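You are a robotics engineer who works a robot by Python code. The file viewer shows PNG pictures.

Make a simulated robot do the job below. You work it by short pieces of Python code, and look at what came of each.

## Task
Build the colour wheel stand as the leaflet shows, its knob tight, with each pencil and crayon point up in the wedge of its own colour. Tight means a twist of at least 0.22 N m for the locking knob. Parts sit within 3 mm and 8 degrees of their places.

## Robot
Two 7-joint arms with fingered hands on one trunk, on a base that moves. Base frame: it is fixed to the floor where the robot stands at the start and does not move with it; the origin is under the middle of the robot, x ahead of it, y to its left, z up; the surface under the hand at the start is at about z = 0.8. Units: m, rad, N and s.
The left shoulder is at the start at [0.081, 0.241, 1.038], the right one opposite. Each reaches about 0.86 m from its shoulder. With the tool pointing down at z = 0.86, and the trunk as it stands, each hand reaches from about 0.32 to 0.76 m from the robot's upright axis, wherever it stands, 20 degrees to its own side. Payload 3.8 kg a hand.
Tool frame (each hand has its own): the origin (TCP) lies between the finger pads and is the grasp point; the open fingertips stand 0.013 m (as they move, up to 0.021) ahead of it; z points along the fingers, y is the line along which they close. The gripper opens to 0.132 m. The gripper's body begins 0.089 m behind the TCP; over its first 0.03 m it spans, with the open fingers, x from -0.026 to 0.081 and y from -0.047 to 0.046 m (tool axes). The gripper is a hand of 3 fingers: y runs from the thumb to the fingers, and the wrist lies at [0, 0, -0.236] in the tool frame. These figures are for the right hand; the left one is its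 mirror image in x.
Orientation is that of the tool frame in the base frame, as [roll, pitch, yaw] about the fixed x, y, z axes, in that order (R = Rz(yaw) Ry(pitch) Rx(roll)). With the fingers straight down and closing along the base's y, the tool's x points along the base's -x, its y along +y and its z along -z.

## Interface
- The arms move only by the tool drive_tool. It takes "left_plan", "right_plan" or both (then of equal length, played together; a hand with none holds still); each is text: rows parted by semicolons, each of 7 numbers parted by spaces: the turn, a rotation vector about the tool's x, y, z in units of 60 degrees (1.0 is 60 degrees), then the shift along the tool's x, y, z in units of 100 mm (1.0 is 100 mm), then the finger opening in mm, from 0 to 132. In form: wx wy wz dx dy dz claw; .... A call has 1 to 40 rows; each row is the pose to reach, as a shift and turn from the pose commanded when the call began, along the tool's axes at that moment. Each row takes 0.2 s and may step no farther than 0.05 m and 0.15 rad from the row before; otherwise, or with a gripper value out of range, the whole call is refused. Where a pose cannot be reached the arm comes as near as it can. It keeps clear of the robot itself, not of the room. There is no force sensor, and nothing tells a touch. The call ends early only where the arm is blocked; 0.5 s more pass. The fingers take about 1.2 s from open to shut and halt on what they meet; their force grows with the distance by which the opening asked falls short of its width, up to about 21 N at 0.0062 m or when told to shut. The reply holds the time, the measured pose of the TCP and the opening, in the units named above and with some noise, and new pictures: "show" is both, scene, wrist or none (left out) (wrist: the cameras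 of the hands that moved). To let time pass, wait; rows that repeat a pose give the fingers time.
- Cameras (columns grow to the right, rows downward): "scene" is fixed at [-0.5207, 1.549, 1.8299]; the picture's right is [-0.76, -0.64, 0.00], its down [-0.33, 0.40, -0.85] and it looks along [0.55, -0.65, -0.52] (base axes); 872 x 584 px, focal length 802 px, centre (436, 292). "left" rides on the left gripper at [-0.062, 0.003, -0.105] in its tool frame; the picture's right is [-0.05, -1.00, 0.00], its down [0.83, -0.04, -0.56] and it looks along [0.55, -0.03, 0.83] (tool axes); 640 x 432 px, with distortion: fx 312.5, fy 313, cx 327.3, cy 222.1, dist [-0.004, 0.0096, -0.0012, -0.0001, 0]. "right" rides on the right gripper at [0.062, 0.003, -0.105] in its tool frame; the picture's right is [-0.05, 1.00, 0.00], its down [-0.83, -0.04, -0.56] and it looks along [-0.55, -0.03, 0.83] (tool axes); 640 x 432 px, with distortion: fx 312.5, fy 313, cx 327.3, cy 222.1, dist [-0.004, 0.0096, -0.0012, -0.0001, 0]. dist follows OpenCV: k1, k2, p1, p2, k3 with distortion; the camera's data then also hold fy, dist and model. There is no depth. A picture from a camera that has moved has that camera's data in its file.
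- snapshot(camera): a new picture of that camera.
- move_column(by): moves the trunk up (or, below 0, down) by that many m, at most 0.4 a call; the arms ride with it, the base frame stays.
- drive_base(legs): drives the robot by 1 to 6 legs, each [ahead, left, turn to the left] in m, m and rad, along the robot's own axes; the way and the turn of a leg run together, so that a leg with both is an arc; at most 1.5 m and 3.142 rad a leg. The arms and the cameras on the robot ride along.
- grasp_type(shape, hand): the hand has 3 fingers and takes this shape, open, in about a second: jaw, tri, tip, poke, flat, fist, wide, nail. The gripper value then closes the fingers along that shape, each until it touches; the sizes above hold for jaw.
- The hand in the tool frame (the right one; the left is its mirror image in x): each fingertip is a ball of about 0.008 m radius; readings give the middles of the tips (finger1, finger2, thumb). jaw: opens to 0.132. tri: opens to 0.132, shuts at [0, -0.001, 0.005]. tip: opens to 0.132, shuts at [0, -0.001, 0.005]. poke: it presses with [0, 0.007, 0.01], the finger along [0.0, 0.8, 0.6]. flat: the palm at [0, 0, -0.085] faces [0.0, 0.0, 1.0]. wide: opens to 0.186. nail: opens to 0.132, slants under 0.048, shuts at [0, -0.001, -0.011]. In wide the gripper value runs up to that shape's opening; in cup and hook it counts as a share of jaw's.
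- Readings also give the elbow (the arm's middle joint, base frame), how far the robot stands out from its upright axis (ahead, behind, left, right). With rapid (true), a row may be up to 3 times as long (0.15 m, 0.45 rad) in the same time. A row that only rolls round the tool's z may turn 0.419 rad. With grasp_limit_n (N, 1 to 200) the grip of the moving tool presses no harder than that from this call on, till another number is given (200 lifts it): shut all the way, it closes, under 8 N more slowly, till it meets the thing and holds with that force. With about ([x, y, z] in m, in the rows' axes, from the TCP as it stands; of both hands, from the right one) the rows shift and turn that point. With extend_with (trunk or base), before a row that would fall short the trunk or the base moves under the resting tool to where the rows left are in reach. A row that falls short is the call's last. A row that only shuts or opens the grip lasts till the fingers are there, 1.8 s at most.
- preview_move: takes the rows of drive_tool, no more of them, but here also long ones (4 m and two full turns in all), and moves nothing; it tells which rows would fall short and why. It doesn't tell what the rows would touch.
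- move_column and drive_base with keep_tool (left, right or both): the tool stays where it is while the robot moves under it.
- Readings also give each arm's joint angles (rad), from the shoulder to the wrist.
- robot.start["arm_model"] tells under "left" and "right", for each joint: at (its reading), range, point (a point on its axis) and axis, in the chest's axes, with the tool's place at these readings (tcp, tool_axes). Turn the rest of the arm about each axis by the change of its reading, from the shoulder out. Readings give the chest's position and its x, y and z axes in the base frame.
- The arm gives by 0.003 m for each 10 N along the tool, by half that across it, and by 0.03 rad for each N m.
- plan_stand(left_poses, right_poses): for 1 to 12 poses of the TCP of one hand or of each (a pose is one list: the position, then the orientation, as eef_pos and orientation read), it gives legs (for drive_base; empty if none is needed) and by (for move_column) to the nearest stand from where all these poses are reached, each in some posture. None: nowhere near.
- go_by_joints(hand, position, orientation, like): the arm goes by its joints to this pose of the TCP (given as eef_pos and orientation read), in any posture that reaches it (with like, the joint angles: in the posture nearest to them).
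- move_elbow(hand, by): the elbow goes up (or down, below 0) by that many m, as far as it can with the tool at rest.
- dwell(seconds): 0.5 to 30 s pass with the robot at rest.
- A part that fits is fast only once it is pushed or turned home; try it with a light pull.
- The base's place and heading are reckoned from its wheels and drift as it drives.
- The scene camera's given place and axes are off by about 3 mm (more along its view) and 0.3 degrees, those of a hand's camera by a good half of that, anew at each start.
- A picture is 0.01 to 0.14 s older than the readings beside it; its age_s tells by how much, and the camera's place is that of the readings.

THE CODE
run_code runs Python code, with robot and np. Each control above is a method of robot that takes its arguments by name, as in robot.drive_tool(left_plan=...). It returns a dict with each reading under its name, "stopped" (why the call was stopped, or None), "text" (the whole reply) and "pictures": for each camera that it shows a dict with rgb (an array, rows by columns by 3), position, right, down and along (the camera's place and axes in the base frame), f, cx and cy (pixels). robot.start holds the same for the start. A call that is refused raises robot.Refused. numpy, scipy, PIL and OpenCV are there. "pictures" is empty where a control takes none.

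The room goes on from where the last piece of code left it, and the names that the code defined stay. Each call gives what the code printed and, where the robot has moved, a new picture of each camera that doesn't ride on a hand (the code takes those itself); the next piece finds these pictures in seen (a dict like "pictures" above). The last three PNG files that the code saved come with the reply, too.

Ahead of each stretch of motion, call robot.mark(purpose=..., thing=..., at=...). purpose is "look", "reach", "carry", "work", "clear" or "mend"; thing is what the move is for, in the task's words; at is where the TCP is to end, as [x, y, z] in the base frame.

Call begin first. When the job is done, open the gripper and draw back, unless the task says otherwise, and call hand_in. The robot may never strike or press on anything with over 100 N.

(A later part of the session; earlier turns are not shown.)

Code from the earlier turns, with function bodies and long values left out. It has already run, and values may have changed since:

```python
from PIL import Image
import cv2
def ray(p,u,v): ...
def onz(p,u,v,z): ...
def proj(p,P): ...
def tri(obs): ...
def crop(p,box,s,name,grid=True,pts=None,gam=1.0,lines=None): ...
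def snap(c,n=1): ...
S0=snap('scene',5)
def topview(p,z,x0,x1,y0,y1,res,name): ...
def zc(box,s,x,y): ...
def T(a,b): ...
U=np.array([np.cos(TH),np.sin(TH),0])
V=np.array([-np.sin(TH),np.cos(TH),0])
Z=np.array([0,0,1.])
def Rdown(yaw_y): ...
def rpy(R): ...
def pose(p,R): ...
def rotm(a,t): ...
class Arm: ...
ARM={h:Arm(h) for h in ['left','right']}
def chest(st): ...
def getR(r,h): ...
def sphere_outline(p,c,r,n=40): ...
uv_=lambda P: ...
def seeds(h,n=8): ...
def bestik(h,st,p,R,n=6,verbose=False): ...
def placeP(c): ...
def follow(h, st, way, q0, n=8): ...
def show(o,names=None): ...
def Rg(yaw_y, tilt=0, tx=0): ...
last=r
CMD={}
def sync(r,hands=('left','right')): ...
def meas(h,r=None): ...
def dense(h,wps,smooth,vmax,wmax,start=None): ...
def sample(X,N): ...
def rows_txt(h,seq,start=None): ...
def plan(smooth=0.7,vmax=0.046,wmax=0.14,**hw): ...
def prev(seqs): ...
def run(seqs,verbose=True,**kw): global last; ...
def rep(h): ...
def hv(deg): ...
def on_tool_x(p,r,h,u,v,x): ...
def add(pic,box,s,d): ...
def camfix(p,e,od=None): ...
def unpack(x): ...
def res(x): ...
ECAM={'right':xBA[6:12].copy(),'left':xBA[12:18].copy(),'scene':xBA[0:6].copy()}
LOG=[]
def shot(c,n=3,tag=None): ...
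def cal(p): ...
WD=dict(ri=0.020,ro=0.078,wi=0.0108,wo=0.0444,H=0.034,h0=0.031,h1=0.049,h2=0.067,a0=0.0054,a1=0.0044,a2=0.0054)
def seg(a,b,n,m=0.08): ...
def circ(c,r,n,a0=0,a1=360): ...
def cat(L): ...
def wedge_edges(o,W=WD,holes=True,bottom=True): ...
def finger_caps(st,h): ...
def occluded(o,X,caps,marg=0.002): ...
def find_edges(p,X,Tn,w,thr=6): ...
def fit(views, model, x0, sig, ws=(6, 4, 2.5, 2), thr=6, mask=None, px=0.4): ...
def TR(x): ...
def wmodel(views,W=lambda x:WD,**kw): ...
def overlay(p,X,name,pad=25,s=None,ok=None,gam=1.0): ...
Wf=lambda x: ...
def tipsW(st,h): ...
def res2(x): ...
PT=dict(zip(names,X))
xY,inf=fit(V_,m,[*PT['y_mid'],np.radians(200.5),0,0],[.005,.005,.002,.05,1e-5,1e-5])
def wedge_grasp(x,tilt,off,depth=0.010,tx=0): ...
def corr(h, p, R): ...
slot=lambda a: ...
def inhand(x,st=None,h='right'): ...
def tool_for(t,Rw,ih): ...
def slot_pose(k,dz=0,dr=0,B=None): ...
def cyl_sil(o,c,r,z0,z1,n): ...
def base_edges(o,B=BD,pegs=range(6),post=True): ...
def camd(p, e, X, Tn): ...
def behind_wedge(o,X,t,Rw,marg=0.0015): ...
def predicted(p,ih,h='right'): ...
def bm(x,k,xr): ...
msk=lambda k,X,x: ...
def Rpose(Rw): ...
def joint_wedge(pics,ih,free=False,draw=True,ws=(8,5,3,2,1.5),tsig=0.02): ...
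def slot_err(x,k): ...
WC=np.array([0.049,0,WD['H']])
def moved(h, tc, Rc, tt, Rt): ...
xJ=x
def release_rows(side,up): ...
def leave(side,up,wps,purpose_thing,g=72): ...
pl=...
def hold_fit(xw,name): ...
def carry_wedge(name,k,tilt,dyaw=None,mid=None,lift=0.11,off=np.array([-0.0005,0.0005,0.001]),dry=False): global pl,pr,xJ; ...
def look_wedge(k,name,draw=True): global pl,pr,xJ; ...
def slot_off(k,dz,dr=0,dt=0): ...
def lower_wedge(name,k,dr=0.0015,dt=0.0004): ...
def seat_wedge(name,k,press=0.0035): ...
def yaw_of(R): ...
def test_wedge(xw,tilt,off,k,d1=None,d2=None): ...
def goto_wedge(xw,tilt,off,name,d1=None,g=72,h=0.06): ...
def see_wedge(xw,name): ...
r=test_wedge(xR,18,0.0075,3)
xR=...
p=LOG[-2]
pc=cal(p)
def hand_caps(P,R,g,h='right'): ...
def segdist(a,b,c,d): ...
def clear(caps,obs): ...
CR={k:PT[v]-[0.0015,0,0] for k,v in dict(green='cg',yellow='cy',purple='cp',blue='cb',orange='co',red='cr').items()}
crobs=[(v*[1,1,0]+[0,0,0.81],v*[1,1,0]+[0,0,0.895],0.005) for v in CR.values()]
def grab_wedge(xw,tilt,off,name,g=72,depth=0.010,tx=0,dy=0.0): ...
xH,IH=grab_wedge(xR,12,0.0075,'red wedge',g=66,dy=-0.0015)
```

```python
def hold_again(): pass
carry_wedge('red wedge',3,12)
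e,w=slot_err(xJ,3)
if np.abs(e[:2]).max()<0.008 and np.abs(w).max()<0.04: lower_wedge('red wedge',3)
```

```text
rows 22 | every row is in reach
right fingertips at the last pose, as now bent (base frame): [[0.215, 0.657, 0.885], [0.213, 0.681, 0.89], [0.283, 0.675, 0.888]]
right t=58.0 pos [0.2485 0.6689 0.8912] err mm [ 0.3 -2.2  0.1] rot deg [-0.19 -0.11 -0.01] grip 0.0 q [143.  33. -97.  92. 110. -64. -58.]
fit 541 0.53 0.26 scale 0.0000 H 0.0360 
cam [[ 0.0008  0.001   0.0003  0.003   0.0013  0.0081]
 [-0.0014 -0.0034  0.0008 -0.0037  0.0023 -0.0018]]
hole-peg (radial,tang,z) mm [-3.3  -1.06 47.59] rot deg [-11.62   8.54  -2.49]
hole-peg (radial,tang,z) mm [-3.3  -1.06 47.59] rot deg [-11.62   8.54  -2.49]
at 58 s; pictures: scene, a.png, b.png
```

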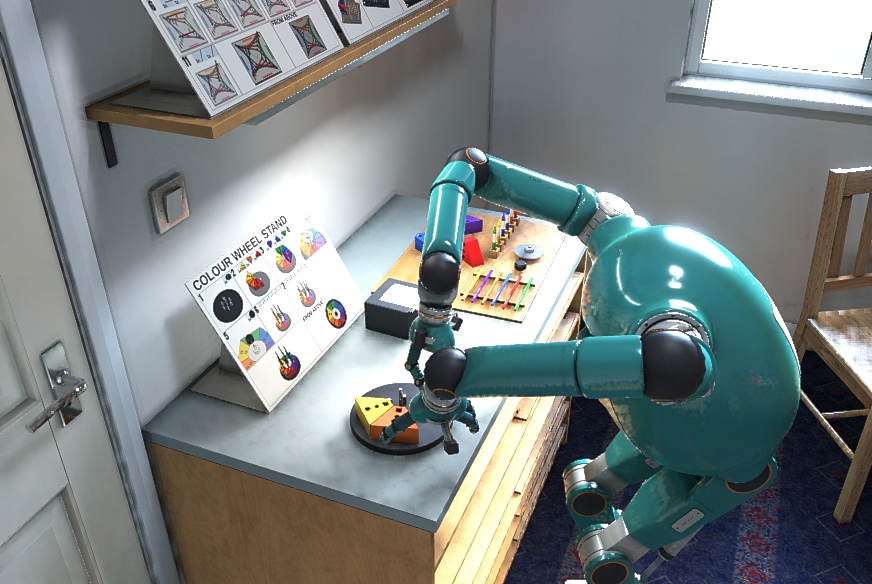

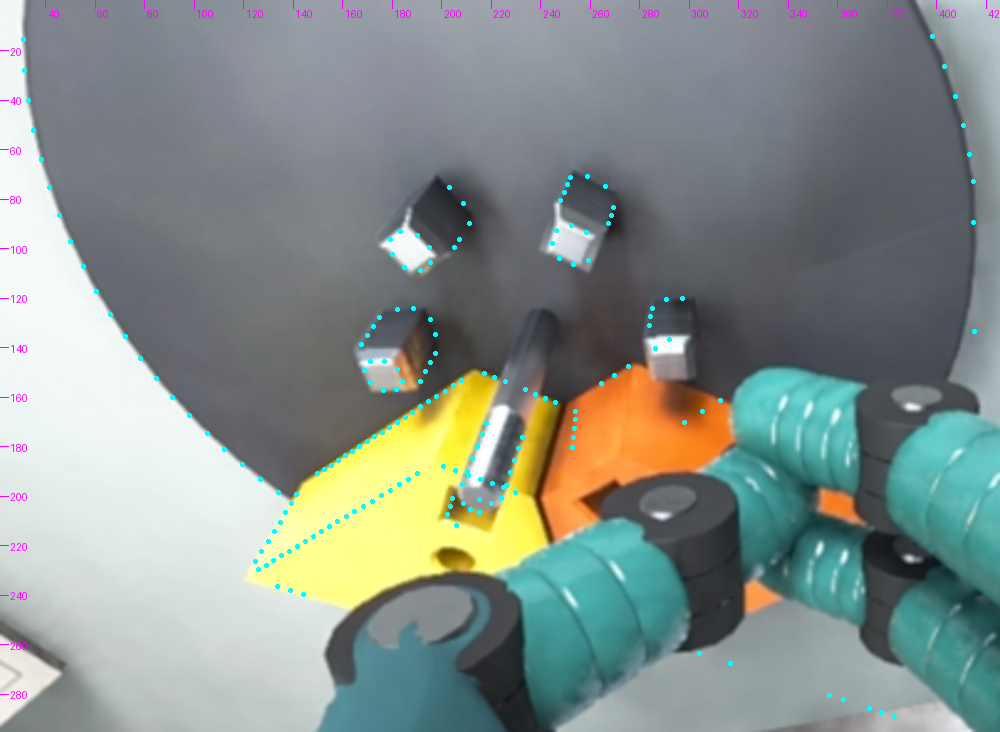

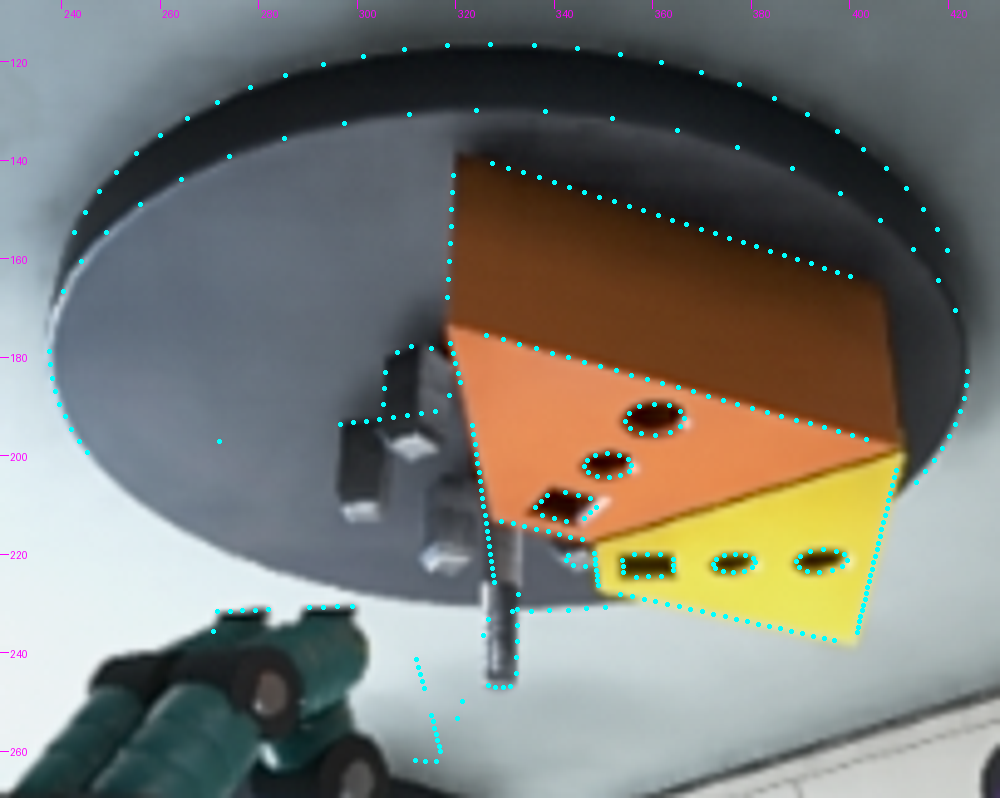

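```python
S=shot('scene',5,'red dropped'); crop(S,(400,180,570,330),7,'a.png')
crop(np.array(pl['rgb']),(130,250,340,350),6,'b.png')
crop(np.array(LOG[-5]['rgb']) if LOG[-5]['cam']=='left' else np.array([q for q in LOG if q['tag']=='before red wedge'][0]['rgb']),(130,250,340,350),6,'c.png')
print(last['text'])
```

```text
clock: 58.0
left_eef_pos: [0.1385, 0.7822, 0.9354]
left_orientation: [3.139, -0.523, -0.605]
left_grip_width: 0.1315
left_shape: jaw
left_fingertips: [[-0.012, 0.0738, 0.0052], [0.011, 0.074, 0.0047], [-0.0002, -0.0753, 0.0044]]
left_joint angles: [0.185, 2.281, 0.215, 1.871, -0.478, 0.948, 0.435]
left_elbow: [-0.2219, 0.7456, 1.2242]
right_eef_pos: [0.2485, 0.6689, 0.8912]
right_orientation: [3.136, 0.197, -1.488]
right_grip_width: 0.0
right_shape: jaw
right_fingertips: [[0.012, 0.0016, 0.0044], [-0.0114, 0.0017, 0.0029], [0.0, -0.0024, 0.0027]]
right_joint angles: [2.498, 0.571, -1.696, 1.607, 1.916, -1.119, -1.004]
right_elbow: [0.3998, 0.3718, 1.1919]
right joints allow a turn about the tool's z of: [4.538, -1.92]
trunk travel left (down, up): [-0.35, 0.132]
robot x, y, heading: [-0.0312, 0.2721, 0.738]
stands out: [0.559, 0.28, 0.561, 0.299]
chest position: [0.0031, 0.3, 1.0467]
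chest axes: [[0.646, 0.5871, -0.4879], [-0.6726, 0.74, 0.0], [0.361, 0.3281, 0.8729]]
at 58 s; pictures: a.png, b.png, c.png
```

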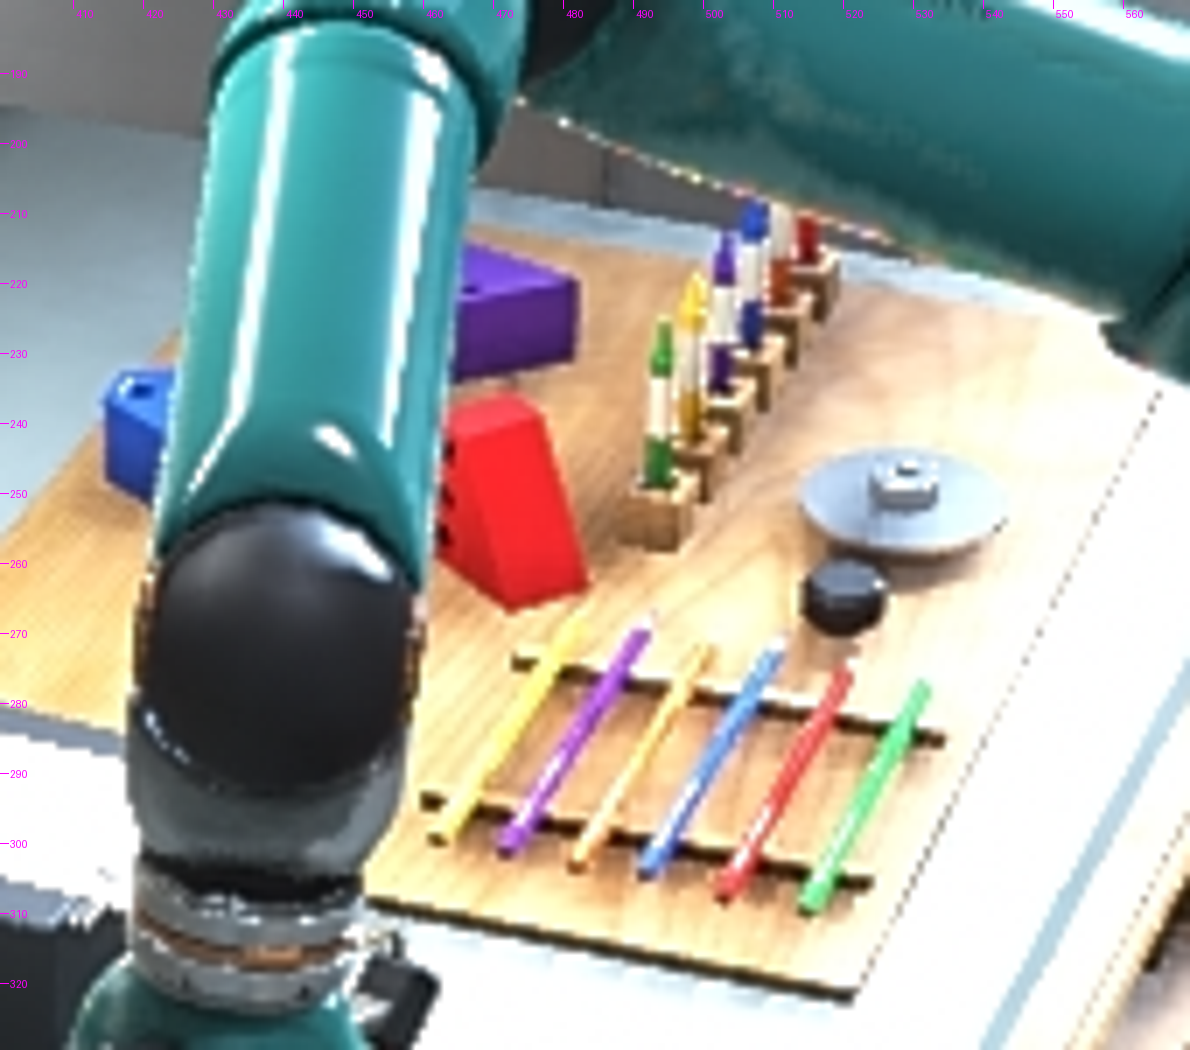

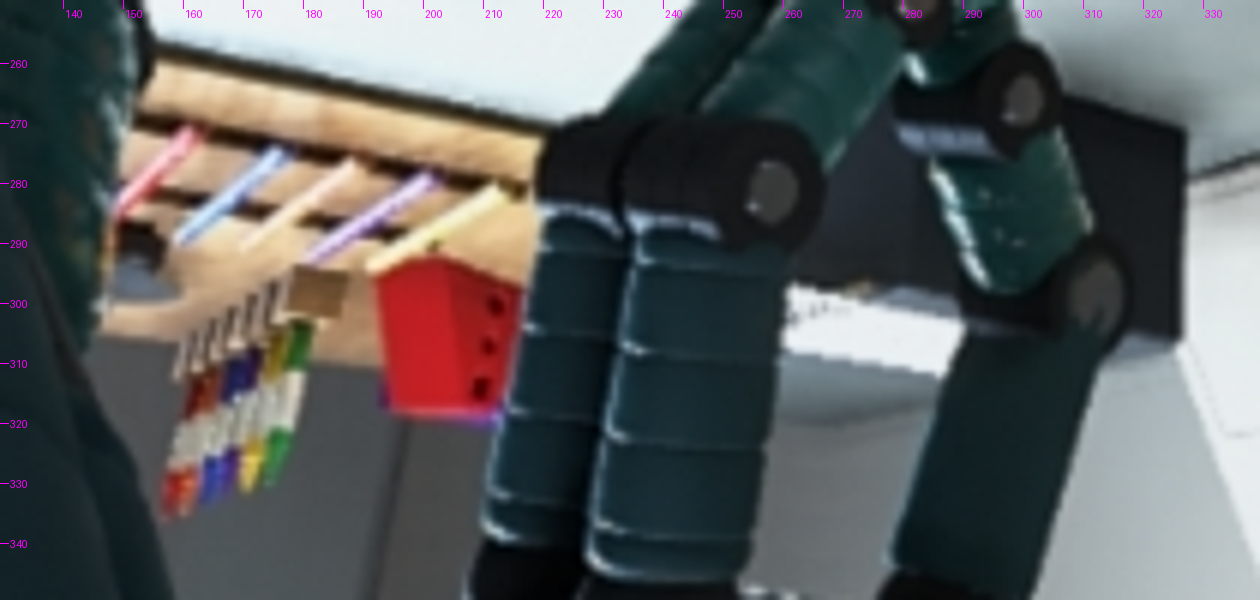

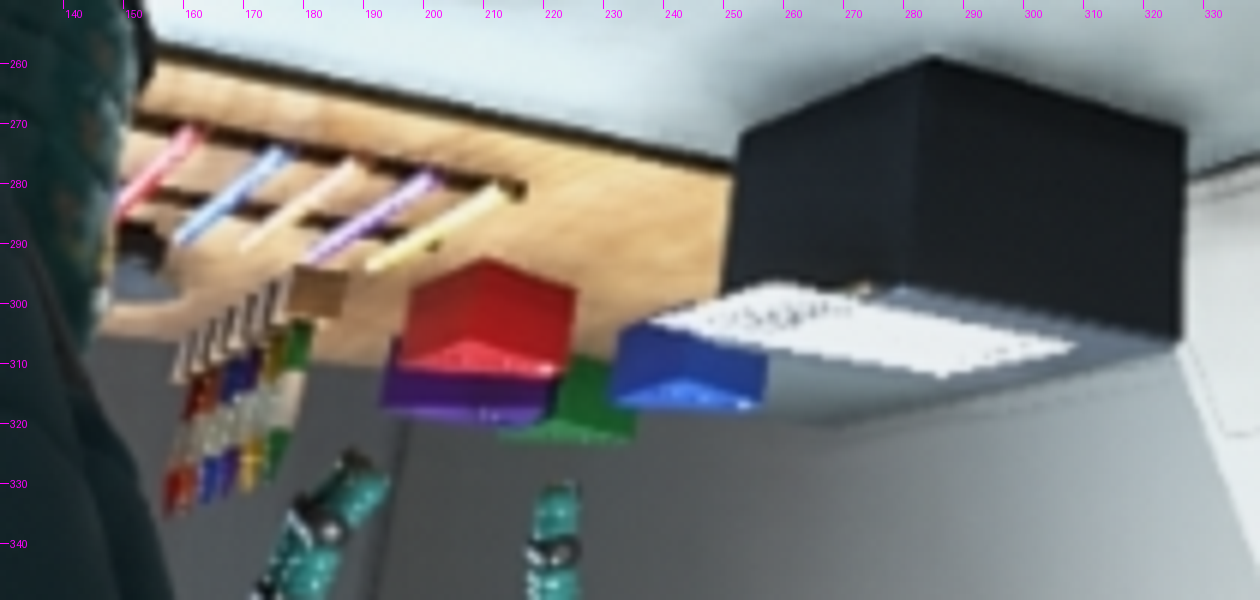

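```python
def getlog(tag,cam,i=-1): return [q for q in LOG if q['tag']==tag and q['cam']==cam][i]
ims=[]
for tag in ['y_pre','y_h1','y_h2']:
    p=getlog(tag,'right'); pc=cal(p); V_=[pc]; m=wmodel(V_)
    x0=xY if tag=='y_pre' else None
    if x0 is None:
        P,R=meas('right',p['st']); P0,R0_=meas('right',getlog('y_held0','right')['st']); x0=np.r_[P+R@R0_.T@(np.array([0.6583,0.2888,0.8455])-P0),Rpose(R@R0_.T@rotm(Z,np.radians(201)))]
    x,inf=fit(V_,m,x0,[.004]*3+[.03,.005,.005]); t,Rw=TR(x); L=[]
    for h,a in ((0.049,0.004),(0.067,0.005)): L.append(proj(pc,(circ([h,0,0],a,40)[0]-WC)@Rw.T+t))
    L.append(proj(pc,(np.array([[.026,-.005,0],[.036,-.005,0],[.036,.005,0],[.026,.005,0],[.026,-.005,0]])-WC)@Rw.T+t))
    crop(p,(255,150,410,210),7,'t.png',gam=0.6,lines=L); ims.append(Image.open('t.png').copy())
I=Image.new('RGB',(1085,1260)); [I.paste(im,(0,420*i)) for i,im in enumerate(ims)]; I.save('a.png')
Sc=cal(S); Lc=cal(pl); bb=(400,180,570,330); bl=(130,250,340,350)
for n,a,b in [('bottom A near',(512,611),(440,255)),('bottom B near',(590,590),(372,272)),('top A near',(452,438),(462,418)),('top B near',(541,422),(388,412))]:
    print(n,tri([(Sc,*zc(bb,7,*a)),(Lc,*zc(bl,6,*b))]),onz(Sc,*zc(bb,7,*a),0.809 if 'bottom' in n else 0.867))
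```

```text
bottom A near (array([0.5586, 0.1308, 0.8082]), [array([-0.8507, -0.0874]), array([-0.8734, -0.1574])]) [0.5559 0.1309 0.809 ]
bottom B near (array([0.5372, 0.1146, 0.8181]), [array([-1.3673, -0.2073]), array([-1.4277, -0.3116])]) [0.5435 0.1002 0.809 ]
top A near (array([0.5825, 0.1363, 0.8735]), [array([-0.5273, -0.0279]), array([-0.5457, -0.0617])]) [0.5889 0.1259 0.867 ]
top B near (array([0.5696, 0.1018, 0.8707]), [array([-0.8633, -0.0928]), array([-0.8953, -0.1424])]) [0.5718 0.0953 0.867 ]
at 58 s; pictures: t.png, a.png
```

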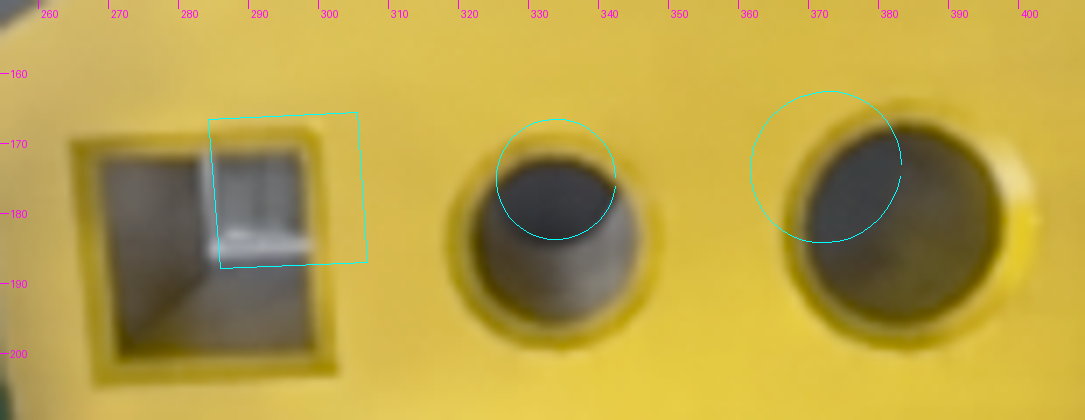

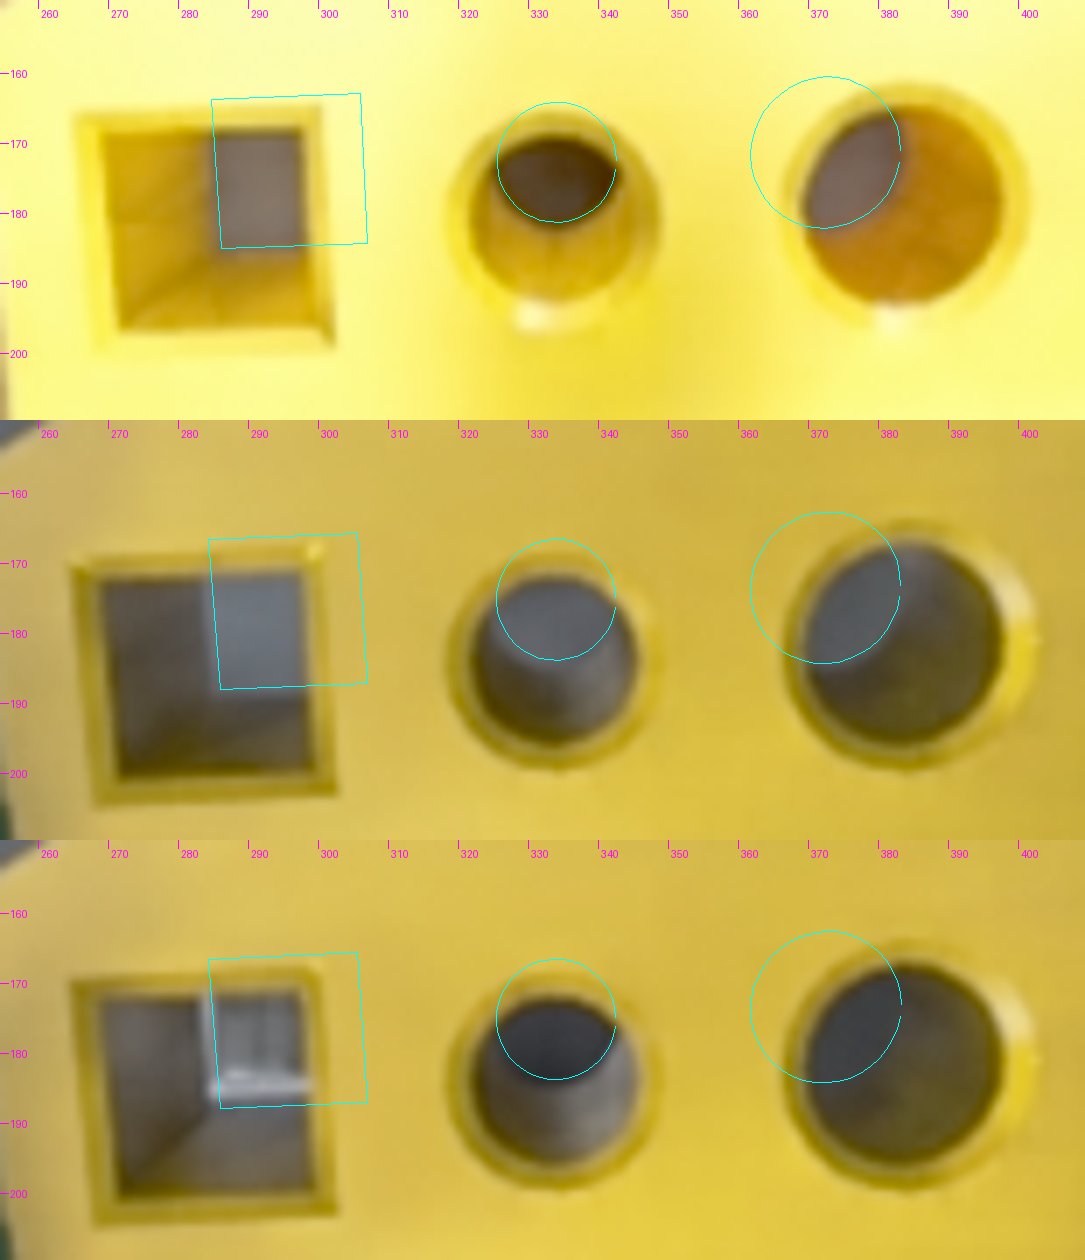

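```python
def face_img(p,t,Rw,face,res=0.0002):
    pc=cal(p)
    if face in('top','bot'):
        xs=np.arange(0.016,0.082,res); ys=np.arange(0.047,-0.047,-res); X,Y=np.meshgrid(xs,ys); Pw=np.stack([X,Y,np.full_like(X,WD['H'] if face=='top' else 0)],-1)
        msk=(X>0.0215)&(X<0.0763)&(np.abs(Y)<X*0.577-0.0025)
        for h in (0.031,0.049,0.067): msk&=np.maximum(np.abs(X-h),np.abs(Y))>0.008
    else:
        sg=1 if face=='ccw' else -1; a=np.array([WD['ri'],sg*WD['wi'],0]); b=np.array([WD['ro'],sg*WD['wo'],0]); L=np.linalg.norm(b-a)
        S_,Zs=np.meshgrid(np.arange(-0.003,L+0.003,res),np.arange(0.039,-0.003,-res)); Pw=a+S_[...,None]*(b-a)/L+Zs[...,None]*Z
        msk=(S_>0.002)&(S_<L-0.002)&(Zs>0.002)&(Zs<0.034)
    uv=proj(pc,(Pw.reshape(-1,3)-WC)@Rw.T+t).reshape(*Pw.shape[:2],2).astype(np.float32)
    im=cv2.remap(p['rgb'].astype(np.float32),uv[...,0],uv[...,1],cv2.INTER_CUBIC); g=np.log(im.sum(-1)+10); mf=msk.astype(np.float32)
    sm=lambda s:cv2.GaussianBlur(g*mf,(0,0),s)/(cv2.GaussianBlur(mf,(0,0),s)+1e-6)
    d=(sm(2)-sm(20))*mf; return im,d
def tile(ims,name,cols=4):
    h=max(i.shape[0] for i in ims); w=max(i.shape[1] for i in ims); rows=(len(ims)+cols-1)//cols; T_=np.zeros((rows*h,cols*w,3),np.uint8)
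    for k,i in enumerate(ims):
        if i.ndim==2: i=np.repeat((128+i/(i[i!=0].std()+1e-9)*40)[...,None],3,-1)
        T_[k//cols*h:k//cols*h+i.shape[0],k%cols*w:k%cols*w+i.shape[1]]=np.clip(i,0,255)
    Image.fromarray(T_).save(name)
pA=getlog('red wedge_hover','right'); pB=getlog('red wedge_held0','right'); xRed0=xR.copy(); xRedH=xH.copy()
ims=[]
for f in ('top','ccw'):
    for p,x in ((pA,xRed0),(pB,xRedH)): ims+=list(face_img(p,*TR(x),f))
tile(ims,'a.png')
```

```text
code46:13: RuntimeWarning: invalid value encountered in log
  im=cv2.remap(p['rgb'].astype(np.float32),uv[...,0],uv[...,1],cv2.INTER_CUBIC); g=np.log(im.sum(-1)+10); mf=msk.astype(np.float32)
code46:20: RuntimeWarning: invalid value encountered in cast
  T_[k//cols*h:k//cols*h+i.shape[0],k%cols*w:k%cols*w+i.shape[1]]=np.clip(i,0,255)
at 58 s; pictures: a.png
```

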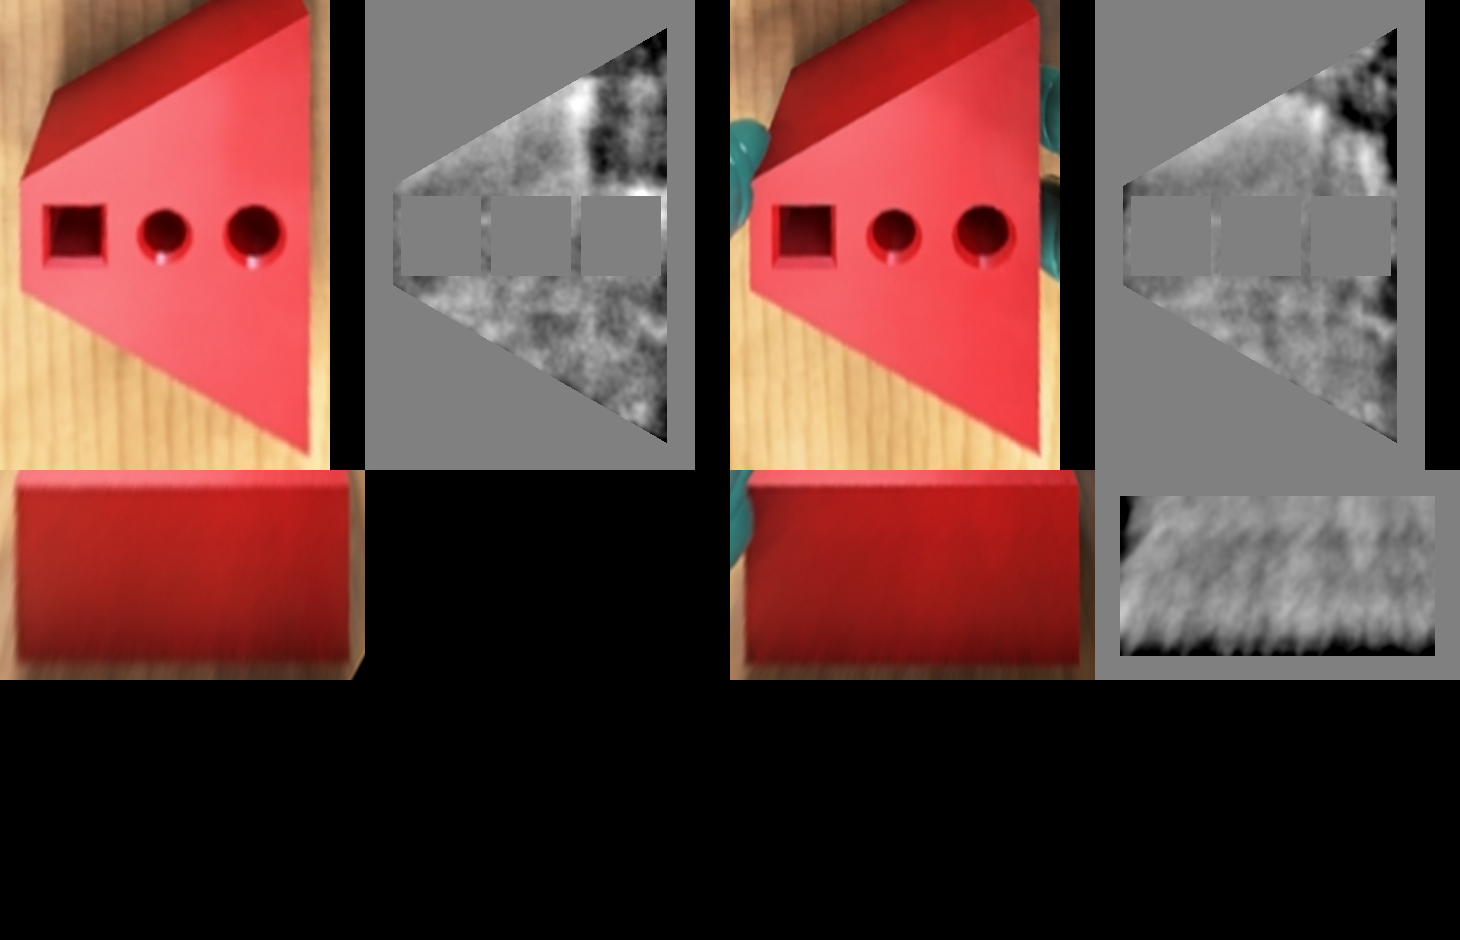

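```python
def on_u(p,u,v,uu):
    o,d=ray(p,u,v); return o+d*(uu-o@U)/(d@U)
S0c=camfix(S0,ECAM['scene'])
print('table back',uv_(onz(S0c,143,428,0.803)))
sb=on_u(S0c,87,106,0.95); print('shelf back',uv_(sb),'front',uv_(onz(S0c,213,125,sb[2])),uv_(onz(S0c,455,0,sb[2])))
lb=onz(S0c,269,412,0.803); o,d=ray(S0c,184,284); lt=o+d*(lb@V-o@V)/(d@V); print('leaflet',uv_(lb),uv_(lt),uv_(onz(S0c,366,306,0.803)))
stB=last['robot x, y, heading']; pcB,RcB=chest(stB)
pS=np.array([0.40,0.50,1.0]); RS=Rg(190,12)
pE=np.array([0.585,0.115,0.96]); RE=Rg(205,15)
q0=follow('right',stB,[(pS,RS)],last['right_joint angles'])[0][0]; print(np.degrees(q0).round(0))
for m_,q,el in bestik('right',stB,pE,RE,n=14): print(round(m_,2),np.degrees(q).round(0),el.round(2))
```

```text
table back [0.936 0.774 0.803]
shelf back [0.95   0.7136 1.4147] front [0.7134 0.7094 1.4147] [ 0.7033 -0.2375  1.4147]
leaflet [0.7397 0.6409 0.803 ] [0.8912 0.6409 1.0606] [0.7405 0.2225 0.803 ]
[130.  72. -70. 111. 111. -88. -77.]
0.33 [146.  38. 102.  99.  63.  96. -84.] [0.44 0.3  1.22]
0.32 [146.  37. 101.  99.  63.  97. -85.] [0.44 0.3  1.22]
0.27 [ 142.   37.   99.   99. -114. -100.   94.] [0.44 0.31 1.2 ]
0.26 [ 142.   37.   99.   99. -114. -100.   94.] [0.44 0.31 1.2 ]
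0.26 [ 91. 132. -68.  98. -50.  85.   9.] [ 0.35 -0.09  1.19]
0.22 [-32.  91.  77.  94. -67. 102.  21.] [ 0.38 -0.11  1.1 ]
0.2 [ 72. 136. -58.  98. -41.  79.   3.] [ 0.34 -0.07  1.22]
0.19 [-26.  90.  74.  94. -68. 104.  22.] [ 0.39 -0.11  1.09]
0.18 [ -25.   90.   73.   94.  112. -104. -158.] [ 0.39 -0.11  1.08]
0.16 [ -22.   90.   72.   94.  111. -106. -157.] [ 0.39 -0.11  1.08]
0.16 [ -22.   90.   72.   94.  111. -106. -157.] [ 0.39 -0.11  1.08]
0.16 [ 64. 138. -55.  97. -36.  76.  -1.] [ 0.34 -0.06  1.24]
0.15 [ -20.   90.   70.   94.  110. -107. -157.] [ 0.39 -0.11  1.07]
0.14 [ 125.  130.  -88.   99.  119.  -96. -164.] [ 0.37 -0.1   1.13]
0.14 [ 123.  130.  -87.   99.  119.  -95. -164.] [ 0.37 -0.1   1.13]
at 58 s; pictures: none, as the robot has not moved
```

```python
def sweep(qa,qb,st=None,h='right'):
    pc,Rc=chest(st or last['robot x, y, heading'])
    for s in np.linspace(0,1,9):
        t,R,P,A=ARM[h].fk(qa+(qb-qa)*s); t=pc+Rc@t; print('%.2f'%s,'tcp',t.round(2),'uv',uv_(t).round(2),'wrist',(pc+Rc@P[5]).round(2),'elbow',(pc+Rc@P[3]).round(2))
qE=np.radians([91,132,-68,98,-50,85,9]); sweep(q0,qE)
# variant: change the wrist over the free table, then go on by rows
o=[x for x in bestik('right',stB,[0.50,0.33,0.98],Rg(200,10),n=14) if x[1][5]>0 and x[1][2]<0 and x[1][4]<0]; print([np.degrees(x[1]).round(0) for x in o])
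qa=follow('right',stB,[(np.array([0.27,0.63,0.97]),Rg(184,12))],last['right_joint angles'])[0][0]; sweep(qa,o[0][1]); print(); sweep(qa,qE)
```

```text
0.00 tcp [0.4 0.5 1. ] uv [0.53 0.36 1.  ] wrist [0.41 0.45 1.23] elbow [0.5  0.17 1.17]
0.12 tcp [0.51 0.56 1.03] uv [0.65 0.39 1.03] wrist [0.46 0.42 1.22] elbow [0.5  0.13 1.15]
0.25 tcp [0.61 0.57 1.1 ] uv [0.75 0.37 1.1 ] wrist [0.51 0.38 1.2 ] elbow [0.5  0.09 1.14]
0.38 tcp [0.66 0.54 1.16] uv [0.79 0.32 1.16] wrist [0.55 0.33 1.19] elbow [0.49 0.05 1.14]
0.50 tcp [0.66 0.5  1.2 ] uv [0.78 0.28 1.2 ] wrist [0.58 0.28 1.17] elbow [0.47 0.01 1.14]
0.62 tcp [0.64 0.46 1.17] uv [0.75 0.25 1.17] wrist [0.61 0.23 1.17] elbow [ 0.45 -0.02  1.14]
0.75 tcp [0.61 0.39 1.09] uv [0.7  0.19 1.09] wrist [0.62 0.17 1.17] elbow [ 0.42 -0.05  1.15]
0.88 tcp [0.6  0.28 1.01] uv [0.66 0.09 1.01] wrist [0.62 0.11 1.17] elbow [ 0.39 -0.07  1.17]
1.00 tcp [0.59 0.11 0.96] uv [ 0.59 -0.07  0.96] wrist [0.61 0.06 1.19] elbow [ 0.35 -0.09  1.19]
[array([ 97., 101., -44., 115., -65.,  95.,  67.]), array([ 87.,  99., -31., 114., -66.,  98.,  68.])]
0.00 tcp [0.27 0.63 0.97] uv [0.45 0.52 0.97] wrist [0.27 0.58 1.2 ] elbow [0.44 0.34 1.16]
0.12 tcp [0.33 0.72 1.03] uv [0.53 0.59 1.03] wrist [0.33 0.56 1.2 ] elbow [0.47 0.3  1.15]
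0.25 tcp [0.38 0.75 1.14] uv [0.58 0.61 1.14] wrist [0.38 0.53 1.2 ] elbow [0.49 0.26 1.14]
0.38 tcp [0.39 0.72 1.23] uv [0.59 0.58 1.23] wrist [0.42 0.49 1.2 ] elbow [0.51 0.22 1.12]
0.50 tcp [0.37 0.66 1.26] uv [0.55 0.52 1.26] wrist [0.45 0.45 1.2 ] elbow [0.51 0.17 1.12]
0.62 tcp [0.34 0.6  1.23] uv [0.5  0.47 1.23] wrist [0.48 0.41 1.2 ] elbow [0.51 0.13 1.11]
0.75 tcp [0.34 0.53 1.13] uv [0.49 0.41 1.13] wrist [0.5  0.37 1.2 ] elbow [0.5  0.08 1.11]
0.88 tcp [0.4  0.45 1.03] uv [0.52 0.31 1.03] wrist [0.51 0.33 1.21] elbow [0.49 0.04 1.12]
1.00 tcp [0.5  0.33 0.98] uv [0.58 0.17 0.98] wrist [0.51 0.29 1.21] elbow [0.47 0.01 1.13]

0.00 tcp [0.27 0.63 0.97] uv [0.45 0.52 0.97] wrist [0.27 0.58 1.2 ] elbow [0.44 0.34 1.16]
0.12 tcp [0.38 0.71 1.01] uv [0.58 0.56 1.01] wrist [0.37 0.55 1.19] elbow [0.48 0.28 1.15]
0.25 tcp [0.5  0.72 1.08] uv [0.69 0.54 1.08] wrist [0.45 0.51 1.18] elbow [0.5  0.22 1.13]
0.38 tcp [0.58 0.68 1.14] uv [0.76 0.47 1.14] wrist [0.52 0.45 1.16] elbow [0.51 0.15 1.12]
0.50 tcp [0.62 0.61 1.17] uv [0.77 0.4  1.17] wrist [0.58 0.38 1.15] elbow [0.5  0.09 1.12]
0.62 tcp [0.61 0.53 1.15] uv [0.74 0.32 1.15] wrist [0.61 0.29 1.15] elbow [0.48 0.03 1.13]
0.75 tcp [0.61 0.43 1.08] uv [0.71 0.23 1.08] wrist [0.63 0.21 1.15] elbow [ 0.45 -0.02  1.14]
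0.88 tcp [0.61 0.3  1.  ] uv [0.67 0.1  1.  ] wrist [0.63 0.13 1.16] elbow [ 0.4  -0.06  1.16]
1.00 tcp [0.59 0.11 0.96] uv [ 0.59 -0.07  0.96] wrist [0.61 0.06 1.19] elbow [ 0.35 -0.09  1.19]
at 58 s; pictures: none, as the robot has not moved
```

```python
robot.mark(purpose='mend',thing='red wedge',at=list(pE))
p0,R0_,_=CMD['right']
run(plan(right=[(p0+[0,0,0.04],R0_,20),(np.array([0.29,0.60,0.99]),Rg(186,12),60)],smooth=0.5))
try:
    last=robot.go_by_joints(hand='right',position=[float(v) for v in pE],orientation=[float(v) for v in rpy(RE)],like=[float(v) for v in qE]); print(last['stopped'])
    CMD['right']=[pE.copy(),RE.copy(),60]; rep('right')
    p=shot('right',tag='red standing'); Image.fromarray(p['rgb']).resize((1280,864),Image.BICUBIC).save('a.png')
except robot.Refused as e: print('refused',e)
```

```text
right t=59.5 pos [0.2902 0.5988 0.991 ] err mm [ 0.2 -1.2  1. ] rot deg [-0.09  0.08  0.08] grip 0.0578 q [149.  50. -92. 102. 116. -73. -63.]
None
right t=65.1 pos [0.5841 0.1157 0.9618] err mm [-0.9  0.7  1.8] rot deg [-0.18 -0.12 -0.21] grip 0.0599 q [ 86. 133. -65.  99. -47.  83.   8.]
at 65 s; pictures: scene, a.png
```

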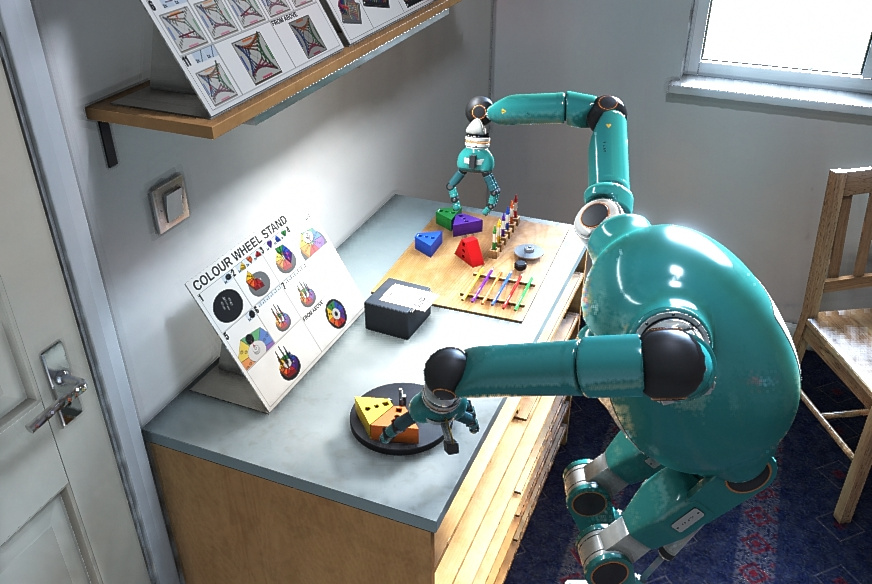

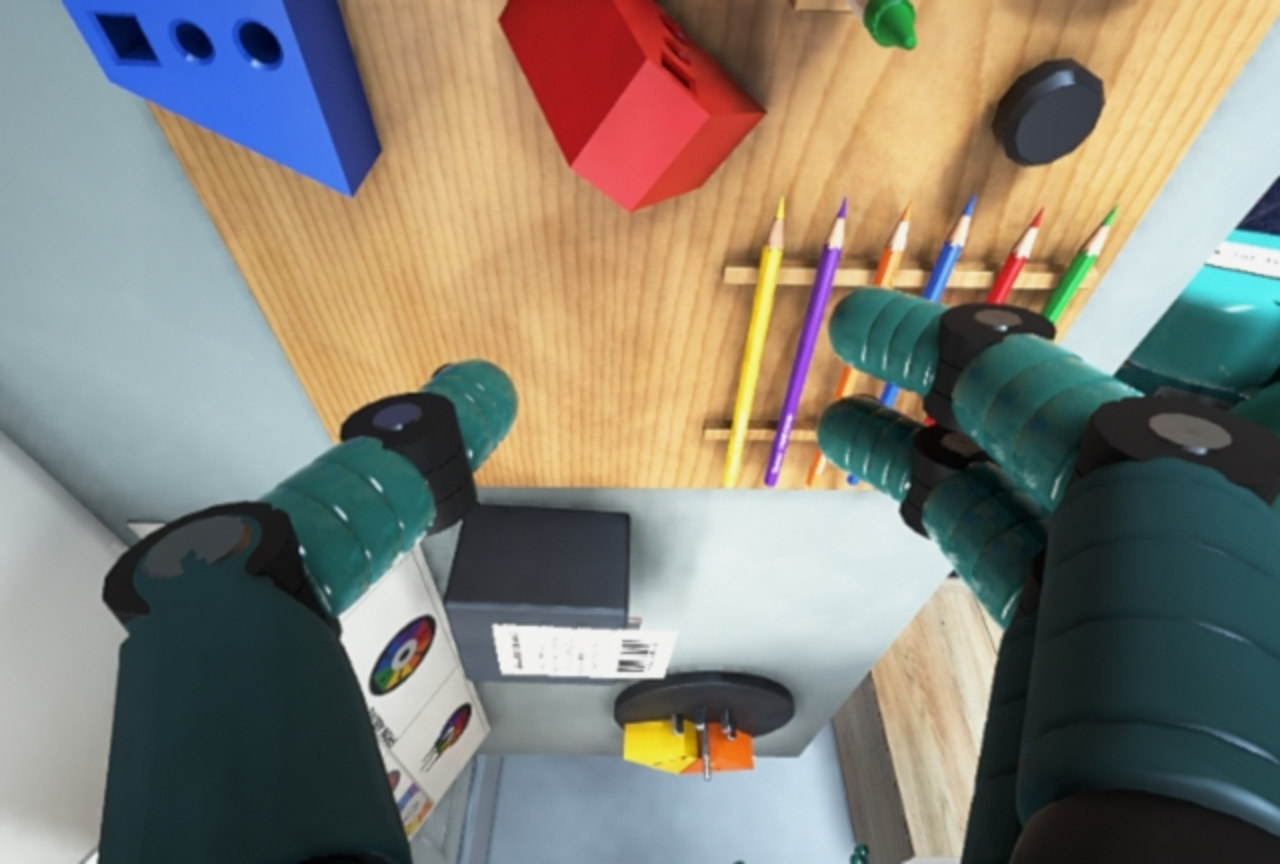

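```python
pRS=LOG[-1]; pc=cal(pRS); S=shot('scene',4,'red standing'); Ls=shot('left',4,'red standing')
# model: top (face B) looks to heading a ; wedge x axis points down
def Rstand(a): z=np.array([np.cos(a),np.sin(a),0]); x=-Z; return np.stack([x,np.cross(z,x),z],1)
V_=[pc,cal(Ls)]
def ms(x,k,xr):
    R=Rstand(xr[3]); o=R.T@(V_[k]['position']-xr[:3])+WC
    if o[2]<WD['H']/2:
        o2=o*[1,1,-1]+[0,0,WD['H']]; X,Tn=wedge_edges(o2,holes=False); X=X*[1,1,-1]+[0,0,WD['H']]; Tn=Tn*[1,1,-1]
    else: X,Tn=wedge_edges(o,holes=False)
    R=Rstand(x[3]); return camd(V_[k],x[4+6*k:10+6*k],(X-WC)@R.T+x[:3],Tn@R.T)
c=np.array([onz(pc,u/2,v/2,0.867) for u,v in [(648,60),(709,114),(632,211),(570,165)]]); print(c)
a=np.arctan2(*((c[0]+c[1]-c[2]-c[3])[1::-1])); t0=(c[0]+c[1])/2-[0,0,0.029]; print(np.degrees(a),t0)
x,inf=fit(V_,ms,np.r_[t0,a,np.zeros(12)],np.r_[.004,.004,.001,.05,[1e-5]*6,[.002]*3,[.005]*3],ws=(6,4,2.5,2)); print(x[:3],np.degrees(x[3]),inf['rms'],inf['med']); xS=x[:4]
overlay(pc,ms(x,0,x)[0],'a.png',ok=inf['M'][0][2],pad=15)
im,_=face_img(pRS,xS[:3],Rstand(xS[3]),'top'); im2,_=face_img(pA,*TR(xRed0),'top'); tile([255*(np.clip(im,0,255)/255)**0.6,im2],'b.png',2)
crop(pRS,(315,0,375,60),14,'c.png',gam=0.6)
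```

```text
[[0.5975 0.0871 0.867 ]
 [0.5773 0.0931 0.867 ]
 [0.587  0.1269 0.867 ]
 [0.6085 0.1204 0.867 ]]
-107.15101809697657 [0.5874 0.0901 0.838 ]
[0.5875 0.0899 0.8377] -107.2351000753608 0.54 0.13
at 65 s; pictures: a.png, b.png, c.png
```

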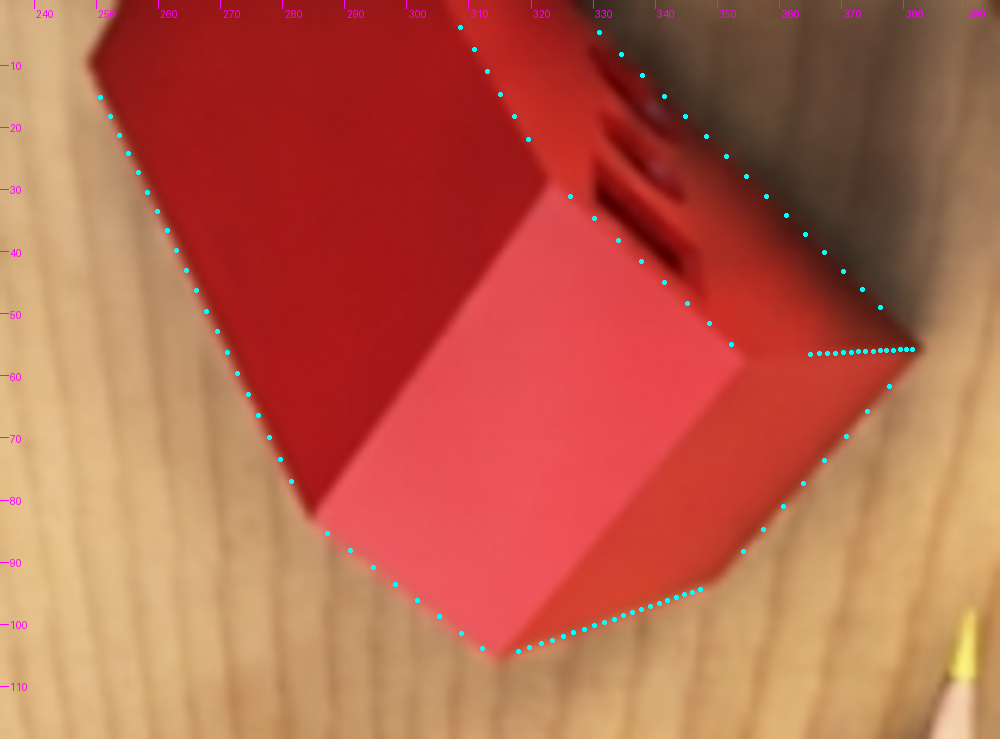

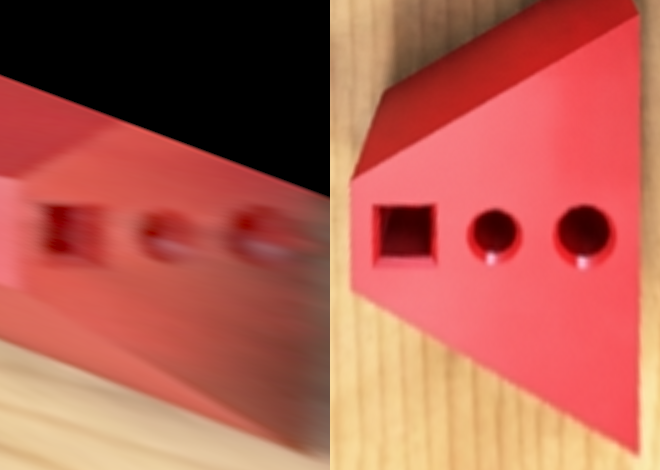

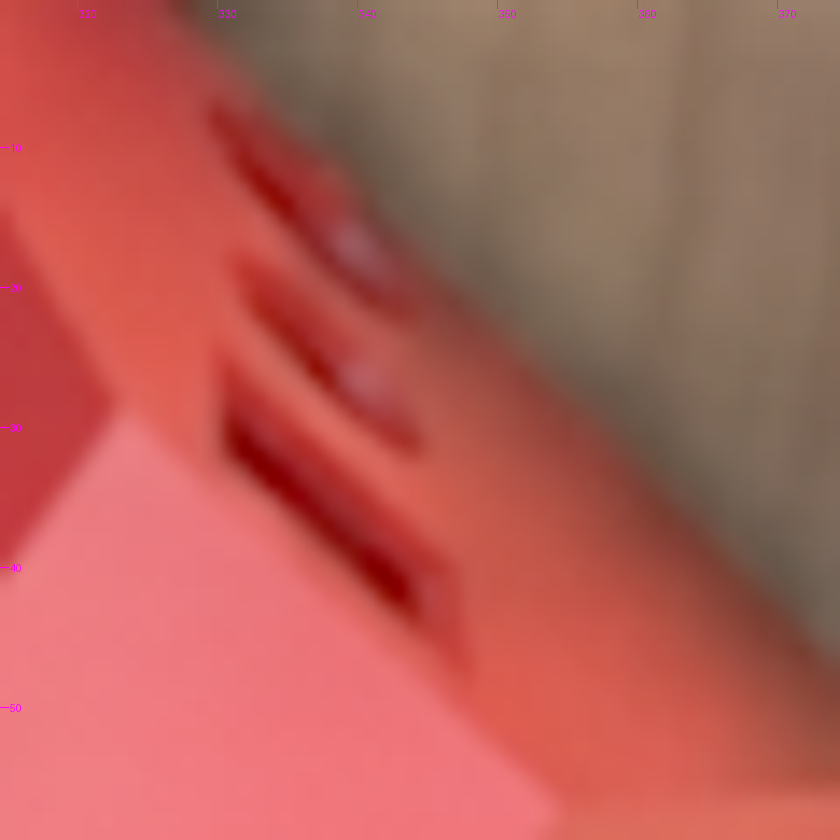

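```python
aB=np.degrees(xS[3])%360; h=-hv(aB); piv=xS[:3]*[1,1,0]+h*0.036+[0,0,0.809]; RP=Rg(aB,10); g=84
ftip=np.array([0,g/2000+0.0065,0.005])
def tcp_at(b): return b-RP@ftip+RP[:,0]*0.001
def arc(phi,drop=0): 
    a=np.radians(phi); s,z=-0.044,0.048; return piv+h*(s*np.cos(a)+z*np.sin(a))+Z*(-s*np.sin(a)+z*np.cos(a)-drop)
b0=arc(0)-h*0.005
CR['green']=np.array([0.5505,0.0565,0.899]); crobs=[(v*[1,1,0]+[0,0,0.81],v*[1,1,0]+[0,0,0.893],0.005) for v in CR.values()]
print([np.round(clear(hand_caps(tcp_at(b0+[0,0,dz]),RP,g),crobs)[0],4) for dz in (0.06,0.03,0.015,0)])
w=[(tcp_at(b0+[0,0,0.045]),RP,g,0.03),(tcp_at(b0),RP,g,0.015)]
w=[(*corr('right',p,R),g,v) for p,R,g,v in w]; s1=plan(right=w,smooth=0.4)['right']
s2=[(*corr('right',tcp_at(arc(f,0.003*f/46)),RP),g) for f in (0,5,11,17,23,29,34,38,42,46)]
s2+=[(s2[-1][0]+[0,0,dz]-h*dz*0.3,s2[-1][1],g) for dz in (0.004,0.012,0.022)]
r=prev({'right':s1+s2})
if 'every row' in r['text']:
    robot.mark(purpose='mend',thing='red wedge',at=list(s2[-1][0])); run({'right':s1+s2})
    p=shot('right',tag='red toppled'); Image.fromarray(p['rgb']).resize((1280,864),Image.BICUBIC).save('a.png')
```

```text
[np.float64(0.0291), np.float64(0.0146), np.float64(0.0099), np.float64(0.0099)]
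rows 24 | every row is in reach
right fingertips at the last pose, as now bent (base frame): [[0.614, 0.127, 0.889], [0.591, 0.134, 0.893], [0.625, 0.204, 0.892]]
right t=70.3 pos [0.614  0.1679 0.8963] err mm [-0.4  1.   0.4] rot deg [ 0.1   0.3  -0.19] grip 0.0825 q [ 87. 114. -63.  94. -62.  89. -26.]
at 70 s; pictures: scene, a.png
```

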